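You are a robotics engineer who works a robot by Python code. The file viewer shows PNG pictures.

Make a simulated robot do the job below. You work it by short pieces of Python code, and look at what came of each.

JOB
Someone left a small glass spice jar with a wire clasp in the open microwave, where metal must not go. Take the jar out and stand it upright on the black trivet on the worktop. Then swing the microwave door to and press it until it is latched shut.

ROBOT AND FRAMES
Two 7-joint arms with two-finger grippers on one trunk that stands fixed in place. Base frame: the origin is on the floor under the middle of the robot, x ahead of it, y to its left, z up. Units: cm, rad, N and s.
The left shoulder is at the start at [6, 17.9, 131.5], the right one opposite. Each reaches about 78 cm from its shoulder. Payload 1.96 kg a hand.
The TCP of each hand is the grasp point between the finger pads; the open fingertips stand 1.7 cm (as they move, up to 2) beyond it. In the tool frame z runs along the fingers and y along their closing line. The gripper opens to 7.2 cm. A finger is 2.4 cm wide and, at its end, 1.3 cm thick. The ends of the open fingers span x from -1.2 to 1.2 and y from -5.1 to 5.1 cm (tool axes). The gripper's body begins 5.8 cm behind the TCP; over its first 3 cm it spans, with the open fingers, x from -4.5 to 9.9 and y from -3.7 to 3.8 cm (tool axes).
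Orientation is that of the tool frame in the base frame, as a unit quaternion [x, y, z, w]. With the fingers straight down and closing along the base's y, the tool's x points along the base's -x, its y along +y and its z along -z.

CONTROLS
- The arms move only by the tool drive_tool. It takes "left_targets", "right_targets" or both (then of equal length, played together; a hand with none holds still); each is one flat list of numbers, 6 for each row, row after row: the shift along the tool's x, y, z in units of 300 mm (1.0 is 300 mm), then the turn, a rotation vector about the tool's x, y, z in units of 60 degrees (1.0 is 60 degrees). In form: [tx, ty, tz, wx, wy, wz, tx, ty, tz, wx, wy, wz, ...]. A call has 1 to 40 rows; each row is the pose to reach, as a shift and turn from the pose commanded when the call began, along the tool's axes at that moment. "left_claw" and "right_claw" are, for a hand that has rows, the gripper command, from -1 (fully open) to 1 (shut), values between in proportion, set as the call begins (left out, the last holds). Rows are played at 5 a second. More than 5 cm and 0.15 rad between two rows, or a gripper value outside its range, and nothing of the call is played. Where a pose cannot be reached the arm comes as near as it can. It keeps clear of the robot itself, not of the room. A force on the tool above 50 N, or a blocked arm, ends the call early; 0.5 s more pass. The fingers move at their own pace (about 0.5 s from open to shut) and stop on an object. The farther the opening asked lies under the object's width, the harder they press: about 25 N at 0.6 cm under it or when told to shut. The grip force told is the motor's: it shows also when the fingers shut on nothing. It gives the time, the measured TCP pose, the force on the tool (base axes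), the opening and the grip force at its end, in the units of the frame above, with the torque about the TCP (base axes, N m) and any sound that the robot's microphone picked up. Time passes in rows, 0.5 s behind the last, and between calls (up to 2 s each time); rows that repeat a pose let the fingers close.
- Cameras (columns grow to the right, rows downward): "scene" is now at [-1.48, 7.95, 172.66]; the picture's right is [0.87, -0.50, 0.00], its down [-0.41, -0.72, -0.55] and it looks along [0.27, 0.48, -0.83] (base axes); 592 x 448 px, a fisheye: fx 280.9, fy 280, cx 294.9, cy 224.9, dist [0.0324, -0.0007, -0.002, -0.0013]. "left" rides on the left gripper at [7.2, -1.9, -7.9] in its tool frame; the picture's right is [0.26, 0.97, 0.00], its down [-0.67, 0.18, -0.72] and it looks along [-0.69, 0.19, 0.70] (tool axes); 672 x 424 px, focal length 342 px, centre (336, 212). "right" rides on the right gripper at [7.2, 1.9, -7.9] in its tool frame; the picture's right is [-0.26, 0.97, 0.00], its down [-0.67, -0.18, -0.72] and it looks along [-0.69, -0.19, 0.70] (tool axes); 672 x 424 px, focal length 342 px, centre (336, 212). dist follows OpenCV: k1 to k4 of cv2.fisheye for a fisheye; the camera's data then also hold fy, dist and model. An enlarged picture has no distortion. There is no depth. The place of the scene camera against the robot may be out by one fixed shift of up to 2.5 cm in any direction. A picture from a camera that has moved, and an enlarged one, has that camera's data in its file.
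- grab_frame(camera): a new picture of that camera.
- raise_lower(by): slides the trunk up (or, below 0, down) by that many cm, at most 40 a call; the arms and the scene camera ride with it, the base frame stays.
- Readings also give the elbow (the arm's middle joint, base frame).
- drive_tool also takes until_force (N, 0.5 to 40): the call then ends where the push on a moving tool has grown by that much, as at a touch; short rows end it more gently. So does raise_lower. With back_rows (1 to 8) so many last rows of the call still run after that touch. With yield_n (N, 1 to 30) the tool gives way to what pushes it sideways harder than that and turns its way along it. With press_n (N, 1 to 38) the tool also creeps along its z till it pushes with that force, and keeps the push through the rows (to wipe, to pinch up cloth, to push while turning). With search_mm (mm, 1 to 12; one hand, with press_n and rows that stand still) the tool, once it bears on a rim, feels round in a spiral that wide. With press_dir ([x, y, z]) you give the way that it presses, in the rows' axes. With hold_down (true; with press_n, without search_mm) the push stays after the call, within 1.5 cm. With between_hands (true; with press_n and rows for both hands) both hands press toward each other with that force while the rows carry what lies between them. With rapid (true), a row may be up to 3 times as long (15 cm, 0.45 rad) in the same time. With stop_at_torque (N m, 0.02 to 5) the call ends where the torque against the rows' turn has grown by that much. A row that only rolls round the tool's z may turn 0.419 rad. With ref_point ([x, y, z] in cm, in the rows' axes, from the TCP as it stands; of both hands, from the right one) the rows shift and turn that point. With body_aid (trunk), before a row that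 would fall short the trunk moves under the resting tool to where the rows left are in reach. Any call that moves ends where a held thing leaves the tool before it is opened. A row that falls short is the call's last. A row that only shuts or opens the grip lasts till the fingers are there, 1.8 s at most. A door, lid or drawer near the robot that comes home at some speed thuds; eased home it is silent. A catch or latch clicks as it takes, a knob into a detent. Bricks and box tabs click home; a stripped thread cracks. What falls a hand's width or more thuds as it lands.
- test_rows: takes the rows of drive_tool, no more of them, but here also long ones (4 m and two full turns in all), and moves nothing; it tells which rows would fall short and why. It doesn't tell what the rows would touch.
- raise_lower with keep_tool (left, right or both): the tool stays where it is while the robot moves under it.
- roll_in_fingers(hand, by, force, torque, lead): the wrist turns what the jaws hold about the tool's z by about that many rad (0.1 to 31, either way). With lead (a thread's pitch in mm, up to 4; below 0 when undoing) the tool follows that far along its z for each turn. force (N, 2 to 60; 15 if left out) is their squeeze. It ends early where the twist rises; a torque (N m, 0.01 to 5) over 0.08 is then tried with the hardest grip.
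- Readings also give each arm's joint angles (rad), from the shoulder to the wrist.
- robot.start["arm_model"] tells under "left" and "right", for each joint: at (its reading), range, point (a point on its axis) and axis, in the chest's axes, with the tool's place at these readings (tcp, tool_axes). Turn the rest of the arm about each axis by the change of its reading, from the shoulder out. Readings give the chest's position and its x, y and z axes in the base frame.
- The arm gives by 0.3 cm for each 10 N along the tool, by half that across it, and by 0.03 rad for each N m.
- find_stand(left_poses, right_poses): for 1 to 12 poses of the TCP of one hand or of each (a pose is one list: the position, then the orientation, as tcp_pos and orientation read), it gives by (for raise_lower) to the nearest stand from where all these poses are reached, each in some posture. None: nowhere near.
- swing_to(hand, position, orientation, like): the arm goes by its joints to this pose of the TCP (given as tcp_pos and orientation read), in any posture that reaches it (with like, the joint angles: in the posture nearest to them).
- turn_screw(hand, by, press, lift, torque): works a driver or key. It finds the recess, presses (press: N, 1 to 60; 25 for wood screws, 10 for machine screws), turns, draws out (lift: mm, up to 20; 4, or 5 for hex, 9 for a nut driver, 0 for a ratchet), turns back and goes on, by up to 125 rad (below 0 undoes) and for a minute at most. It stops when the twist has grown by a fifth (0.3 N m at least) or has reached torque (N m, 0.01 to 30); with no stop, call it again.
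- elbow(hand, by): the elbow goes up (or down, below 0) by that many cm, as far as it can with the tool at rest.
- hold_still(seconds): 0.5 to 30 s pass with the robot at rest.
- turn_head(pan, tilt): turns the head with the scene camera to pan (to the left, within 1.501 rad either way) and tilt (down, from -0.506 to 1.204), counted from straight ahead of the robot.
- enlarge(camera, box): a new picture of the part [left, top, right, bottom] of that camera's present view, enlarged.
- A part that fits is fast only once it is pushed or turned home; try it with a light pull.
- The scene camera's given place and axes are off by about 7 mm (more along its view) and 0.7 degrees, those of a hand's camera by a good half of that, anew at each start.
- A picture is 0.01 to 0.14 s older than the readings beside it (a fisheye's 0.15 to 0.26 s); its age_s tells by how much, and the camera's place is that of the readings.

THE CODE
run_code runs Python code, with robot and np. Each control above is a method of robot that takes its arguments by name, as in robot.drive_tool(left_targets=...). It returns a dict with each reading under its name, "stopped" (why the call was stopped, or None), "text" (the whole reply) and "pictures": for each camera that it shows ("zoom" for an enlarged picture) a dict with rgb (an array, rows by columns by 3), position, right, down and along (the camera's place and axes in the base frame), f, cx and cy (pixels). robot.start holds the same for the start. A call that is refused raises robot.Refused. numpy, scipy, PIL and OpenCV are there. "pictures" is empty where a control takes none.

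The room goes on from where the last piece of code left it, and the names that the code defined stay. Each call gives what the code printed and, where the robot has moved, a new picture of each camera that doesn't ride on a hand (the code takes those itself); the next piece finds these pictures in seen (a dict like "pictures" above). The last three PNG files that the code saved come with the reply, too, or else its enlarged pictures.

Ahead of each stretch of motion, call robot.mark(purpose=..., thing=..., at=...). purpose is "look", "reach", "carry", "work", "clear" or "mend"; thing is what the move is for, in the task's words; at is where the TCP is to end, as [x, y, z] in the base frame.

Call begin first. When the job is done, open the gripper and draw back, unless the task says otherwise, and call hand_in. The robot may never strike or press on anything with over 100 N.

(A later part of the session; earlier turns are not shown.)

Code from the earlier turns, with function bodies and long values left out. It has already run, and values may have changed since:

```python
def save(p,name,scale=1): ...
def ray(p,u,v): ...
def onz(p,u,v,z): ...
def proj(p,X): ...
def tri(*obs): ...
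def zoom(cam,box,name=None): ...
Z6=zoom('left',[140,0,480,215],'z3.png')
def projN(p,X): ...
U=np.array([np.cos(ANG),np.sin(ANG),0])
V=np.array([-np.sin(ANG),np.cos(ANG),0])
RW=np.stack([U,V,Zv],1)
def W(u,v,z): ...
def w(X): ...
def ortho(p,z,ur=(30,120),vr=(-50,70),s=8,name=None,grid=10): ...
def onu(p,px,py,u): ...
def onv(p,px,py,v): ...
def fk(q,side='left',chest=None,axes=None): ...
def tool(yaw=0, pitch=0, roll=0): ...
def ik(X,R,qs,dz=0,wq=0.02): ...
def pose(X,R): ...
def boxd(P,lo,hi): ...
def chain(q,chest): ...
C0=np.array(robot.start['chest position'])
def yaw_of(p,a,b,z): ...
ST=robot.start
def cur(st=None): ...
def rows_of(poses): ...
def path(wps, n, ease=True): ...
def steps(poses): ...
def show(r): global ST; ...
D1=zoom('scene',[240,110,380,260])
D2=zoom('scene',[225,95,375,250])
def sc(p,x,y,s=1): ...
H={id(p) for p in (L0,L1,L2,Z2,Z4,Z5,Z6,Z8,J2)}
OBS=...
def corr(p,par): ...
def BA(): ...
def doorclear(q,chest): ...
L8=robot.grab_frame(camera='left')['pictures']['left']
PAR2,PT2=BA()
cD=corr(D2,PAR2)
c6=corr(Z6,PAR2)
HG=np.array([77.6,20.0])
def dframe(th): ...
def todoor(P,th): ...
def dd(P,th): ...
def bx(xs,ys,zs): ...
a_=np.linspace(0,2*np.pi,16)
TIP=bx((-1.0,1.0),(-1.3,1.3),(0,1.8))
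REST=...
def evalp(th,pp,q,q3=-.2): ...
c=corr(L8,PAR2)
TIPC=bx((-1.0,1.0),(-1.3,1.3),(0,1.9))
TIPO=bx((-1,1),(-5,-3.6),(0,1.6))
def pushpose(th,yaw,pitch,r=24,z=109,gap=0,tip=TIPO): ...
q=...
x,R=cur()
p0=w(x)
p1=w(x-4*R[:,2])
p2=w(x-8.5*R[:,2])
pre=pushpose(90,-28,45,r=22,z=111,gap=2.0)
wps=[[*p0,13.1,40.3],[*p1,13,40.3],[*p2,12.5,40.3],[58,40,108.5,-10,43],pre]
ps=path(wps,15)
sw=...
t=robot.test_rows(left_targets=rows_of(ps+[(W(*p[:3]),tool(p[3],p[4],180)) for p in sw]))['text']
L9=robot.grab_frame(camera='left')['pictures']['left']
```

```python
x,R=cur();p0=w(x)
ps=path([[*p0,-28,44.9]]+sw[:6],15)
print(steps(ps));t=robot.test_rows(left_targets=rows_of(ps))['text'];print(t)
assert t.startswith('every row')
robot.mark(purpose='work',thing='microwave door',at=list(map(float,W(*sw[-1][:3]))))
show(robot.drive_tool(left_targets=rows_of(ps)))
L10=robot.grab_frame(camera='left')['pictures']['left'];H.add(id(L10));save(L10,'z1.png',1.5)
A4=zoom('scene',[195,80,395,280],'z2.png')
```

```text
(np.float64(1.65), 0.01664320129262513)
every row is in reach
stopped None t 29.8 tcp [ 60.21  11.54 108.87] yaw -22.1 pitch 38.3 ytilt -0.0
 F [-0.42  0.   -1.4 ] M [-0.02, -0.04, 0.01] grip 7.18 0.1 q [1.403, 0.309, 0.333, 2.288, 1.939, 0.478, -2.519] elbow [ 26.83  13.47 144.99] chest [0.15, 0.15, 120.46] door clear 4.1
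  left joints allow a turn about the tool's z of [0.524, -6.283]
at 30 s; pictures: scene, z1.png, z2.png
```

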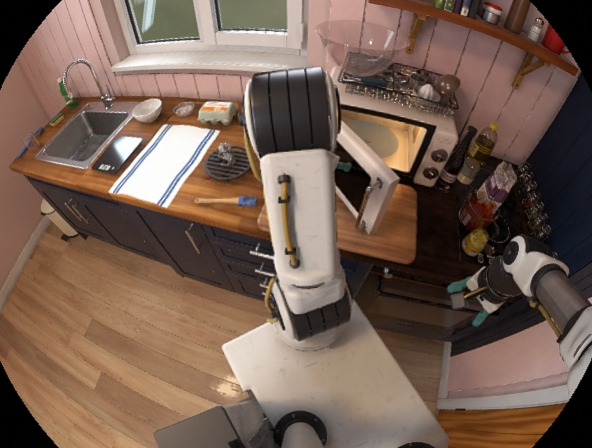

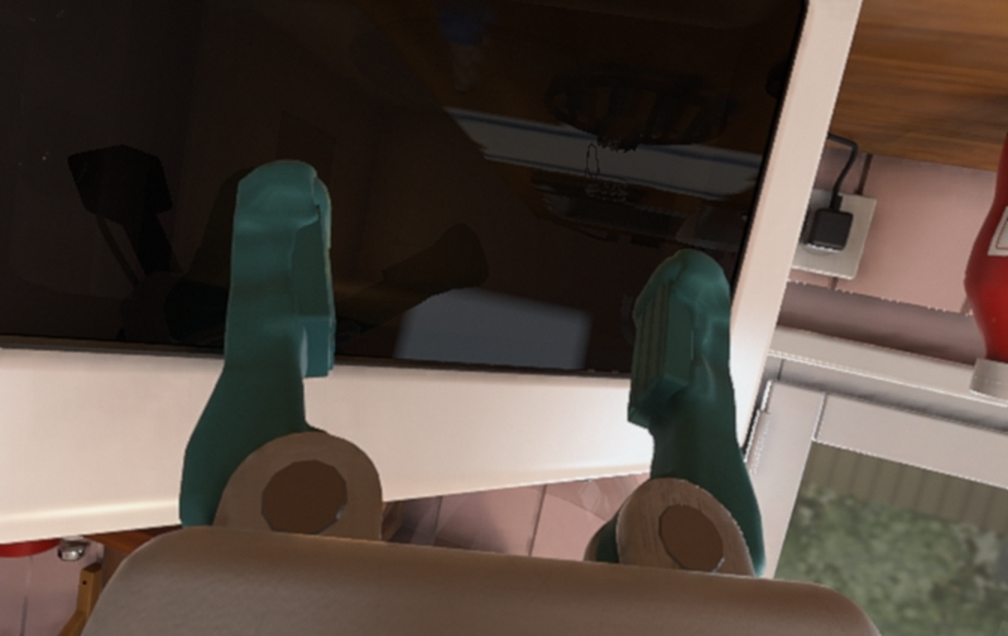

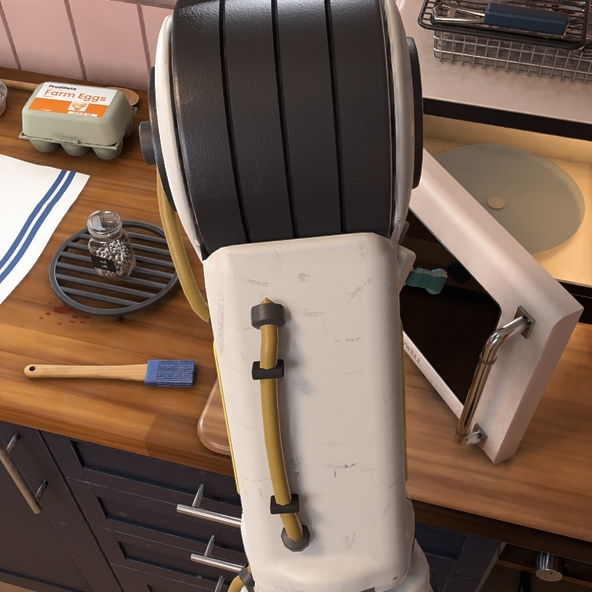

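```python
e_=w(onz(corr(A4,PAR2),583,307,116.2));print('door corner',e_,np.degrees(np.arctan2(HG[0]-e_[0],HG[1]-e_[1])),np.linalg.norm(e_[:2]-HG))
x,R=cur();p0=w(x)
def pp2(th): 
    k=(45-th)/45
    return pushpose(th,-22+k*5,38-k*10,r=20.5+k*4.5,z=109-k*3,tip=TIPC)
sw2=[pp2(th) for th in (38,30,22,14,6)]
ps=path([[*p0,-22.1,38.3]]+sw2,16)
fin=pp2(0);print(fin)
ex=[(W(fin[0]+d,*fin[1:3]),tool(fin[3],fin[4],180)) for d in (0,1.5)]
print(steps(ps));t=robot.test_rows(left_targets=rows_of(ps+ex))['text'];print(t)
assert t.startswith('every row')
show(robot.drive_tool(left_targets=rows_of(ps),left_claw=1))
L11=robot.grab_frame(camera='left')['pictures']['left'];H.add(id(L11));save(L11,'z1.png',1.5)
A5=zoom('scene',[300,80,460,240],'z2.png')
```

```text
door corner [ 50.92  -5.19 116.2 ] 46.645406622195416 36.69275814108282
[np.float64(72.5666616291764), np.float64(-4.754758551740249), 106.0, -17.0, 28.0]
(np.float64(1.62), 0.01614739502919137)
every row is in reach
stopped None t 33.5 tcp [ 70.36  -3.53 106.47] yaw -17.6 pitch 29.2 ytilt 0.1
 F [ 0.42 -0.   -0.8 ] M [0.02, 0.02, -0.02] grip 0.0 23.7 q [0.426, 0.632, -0.211, 1.957, 2.827, 0.531, -2.817] elbow [ 34.65   2.2  139.99] chest [0.09, -0.01, 120.38] door clear 18.2
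  left joints allow a turn about the tool's z of [1.222, -5.934]
at 34 s; pictures: scene, z1.png, z2.png
```

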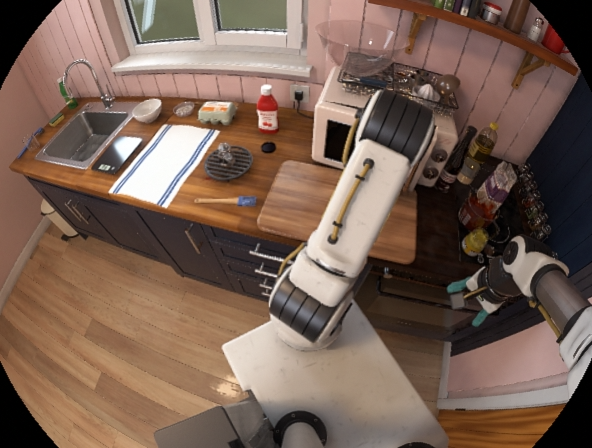

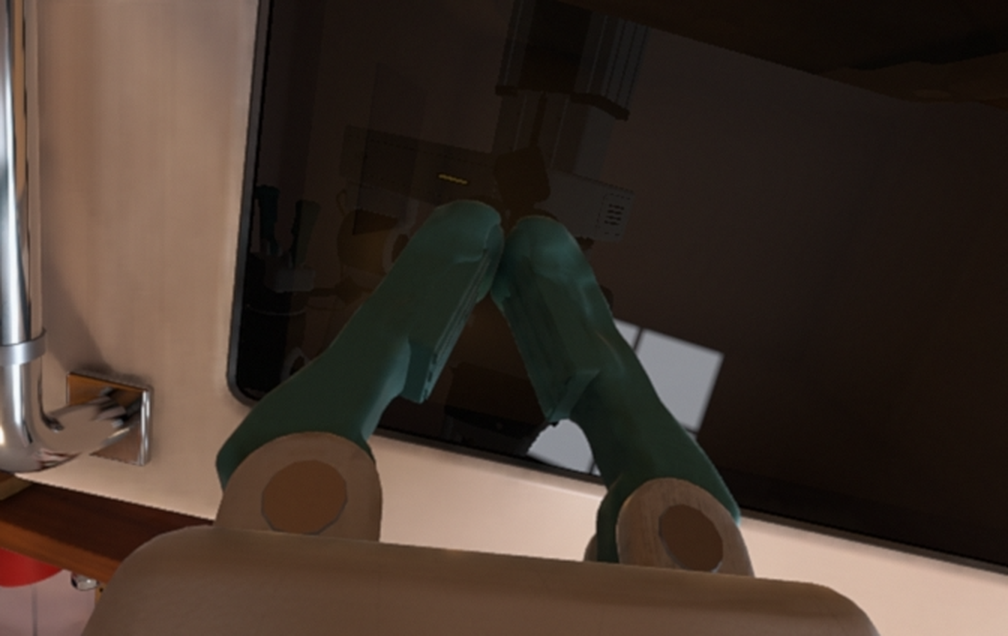

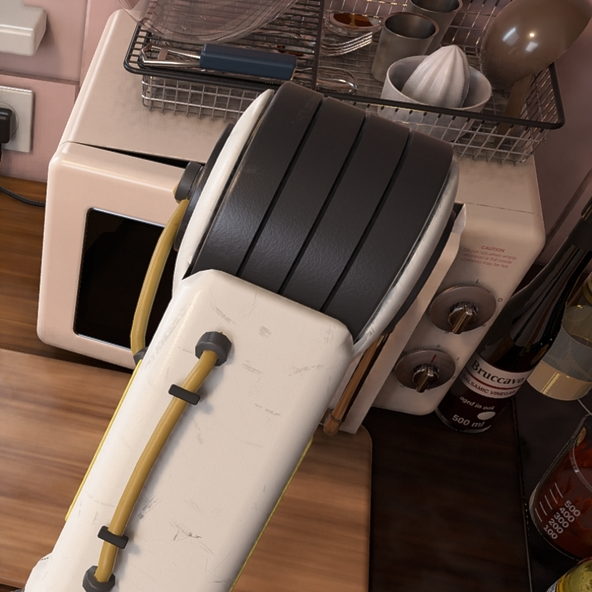

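```python
x,R=cur()
ds=np.r_[0.5,1.0,1.5,1.9,np.arange(2.2,4.8,0.2)]
ps=[(x+d*U-0.12*min(d,3)*V,R) for d in ds]
t=robot.test_rows(left_targets=rows_of(ps))['text'];print(t)
assert t.startswith('every row')
robot.mark(purpose='work',thing='microwave door',at=list(map(float,x+3.2*U-0.36*V)))
r=robot.drive_tool(left_targets=rows_of(ps),until_force=22);show(r);print(r['text'])
L12=robot.grab_frame(camera='left')['pictures']['left'];save(L12,'z1.png',1.5)
A6=zoom('scene',[300,80,460,240],'z2.png')
```

```text
every row is in reach
stopped stopped in row 17 (left hand): the force on the tool changed by as much as was asked; the commanded pose now lies on the row's line, as far along as the tool got t 37.5 tcp [ 73.53  -3.98 106.6 ] yaw -17.7 pitch 29.6 ytilt 0.1
 F [-10.1    1.13   1.6 ] M [0.03, 0.0, 0.02] grip 0.0 24.4 q [0.216, 0.77, -0.487, 1.796, 2.637, 0.517, -2.447] elbow [ 35.32  -1.85 137.72] chest [0.04, 0.03, 120.49] door clear 18.6
  left joints allow a turn about the tool's z of [1.571, -5.934]
  heard click
  stopped in row 17 (left hand) the force on the tool changed by as much as was asked; the commanded pose now lies on the row's line, as far along as the tool got
time_s: 37.5
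left_tcp_pos: [54.46, 49.56, 106.6]
left_orientation: [-0.206, 0.839, 0.121, 0.488]
left_wrist_force: [-7.9, -6.4, 1.6]
left_moment: [0.03, 0.0, 0.02]
left_gripper_width: 0.0
left_finger_force: 24.4
left_joint angles: [0.216, 0.77, -0.487, 1.796, 2.637, 0.517, -2.447]
left_elbow: [26.12, 23.85, 137.72]
right_tcp_pos: [33.94, 2.22, 112.73]
right_orientation: [-0.001, 1.0, 0.0, 0.0]
right_wrist_force: [-0.3, 0.3, 0.4]
right_moment: [-0.01, -0.02, 0.0]
right_gripper_width: 7.22
right_finger_force: 0.1
right_joint angles: [-0.436, 0.129, 0.199, 2.058, -0.033, 0.958, 0.651]
right_elbow: [12.06, -14.05, 146.98]
left joints allow a turn about the tool's z of: [1.571, -5.934]
trunk travel left (down, up): [-75.0, 24.0]
chest position: [0.04, 0.03, 120.49]
chest axes: [[1.0, 0.0, 0.0], [0.0, 1.0, 0.0004], [0.0, -0.0004, 1.0]]
head pan, tilt: [1.052, 0.984]
heard: click
stopped in row 17 (left hand): the force on the tool changed by as much as was asked; the commanded pose now lies on the row's line, as far along as the tool got
at 38 s; pictures: scene, z1.png, z2.png
```

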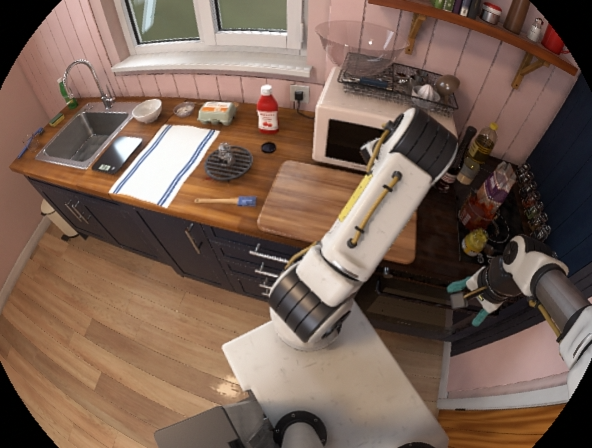

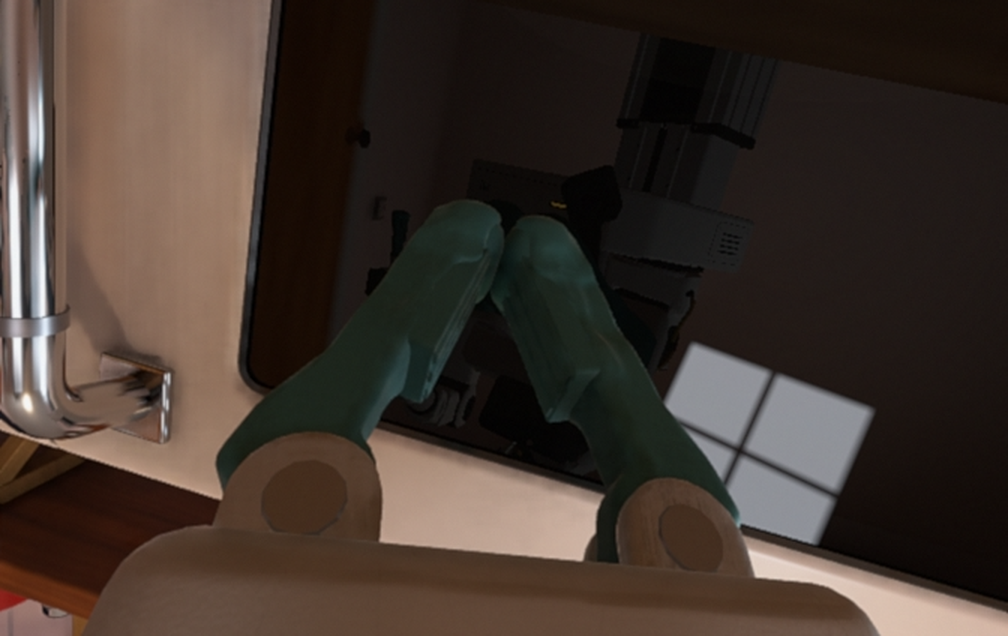

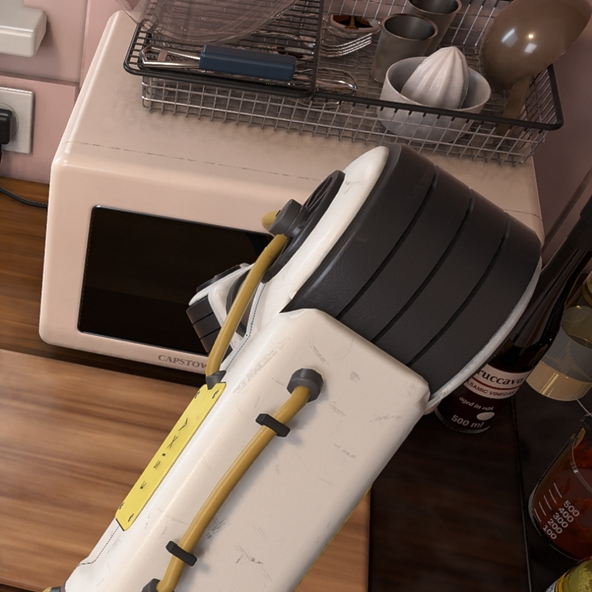

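```python
x,R=cur();p0=w(x)
ps=path([[*p0,-17.7,29.6],[68,-2,108,-17.7,31],[60,8,114,-17.7,38]],8)
print(steps(ps),w(ps[0][0]));t=robot.test_rows(left_targets=rows_of(ps))['text'];print(t)
assert t.startswith('every row')
robot.mark(purpose='clear',thing='microwave door',at=list(map(float,ps[-1][0])))
show(robot.drive_tool(left_targets=rows_of(ps),left_claw=-1))
A7=zoom('scene',[300,80,460,240],'z1.png')
A8=zoom('scene',[195,130,262,197],'z2.png')
L13=robot.grab_frame(camera='left')['pictures']['left'];save(L13,'z3.png',1.2)
```

```text
(np.float64(3.19), 0.027808651323899196) [ 71.97  -3.6  106.89]
every row is in reach
stopped None t 39.5 tcp [ 60.22   8.15 113.81] yaw -17.6 pitch 37.6 ytilt -0.0
 F [ 0.28 -0.14  0.1 ] M [0.03, -0.03, -0.01] grip 7.18 0.0 q [0.284, 0.134, -0.674, 2.33, 1.962, 0.456, -2.227] elbow [ 23.5    7.06 146.93] chest [0.02, 0.03, 120.47] door clear 9.9
  left joints allow a turn about the tool's z of [0.698, -5.236]
at 40 s; pictures: scene, z1.png, z2.png, z3.png
```

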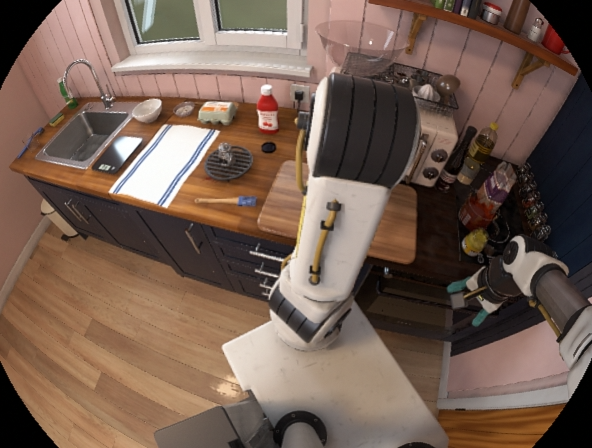

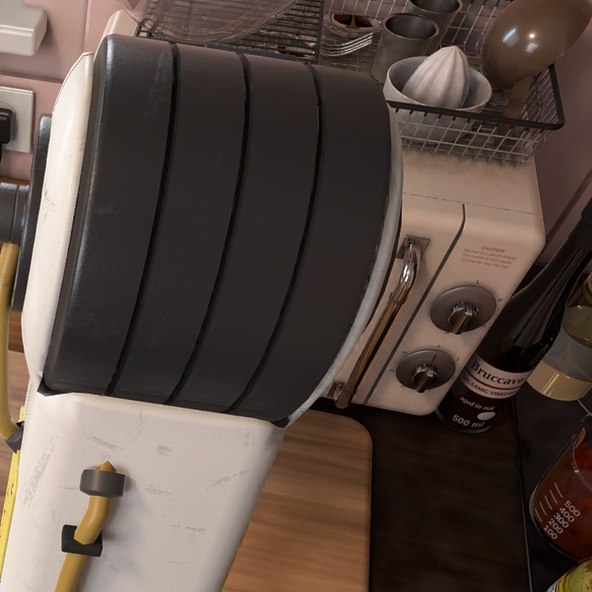

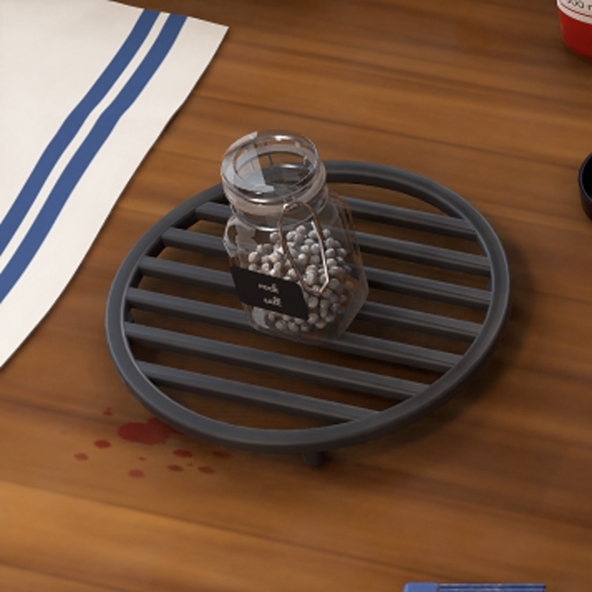

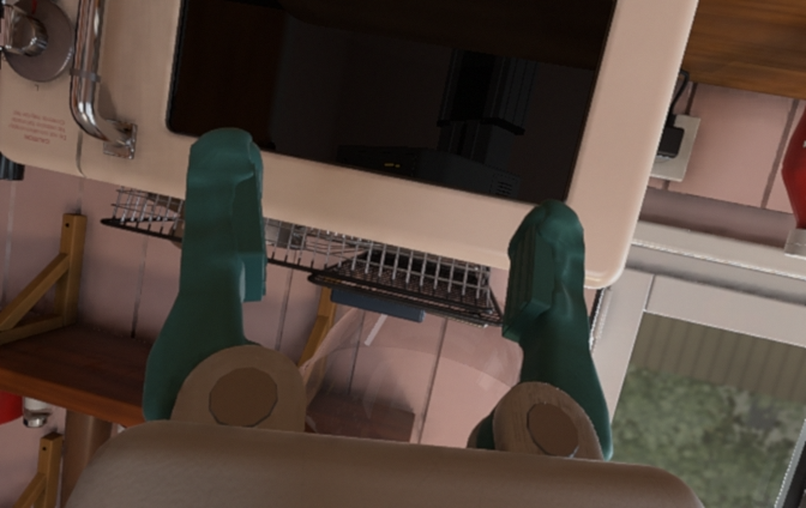

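Request:
hand_in()

```text
Handed in.
```

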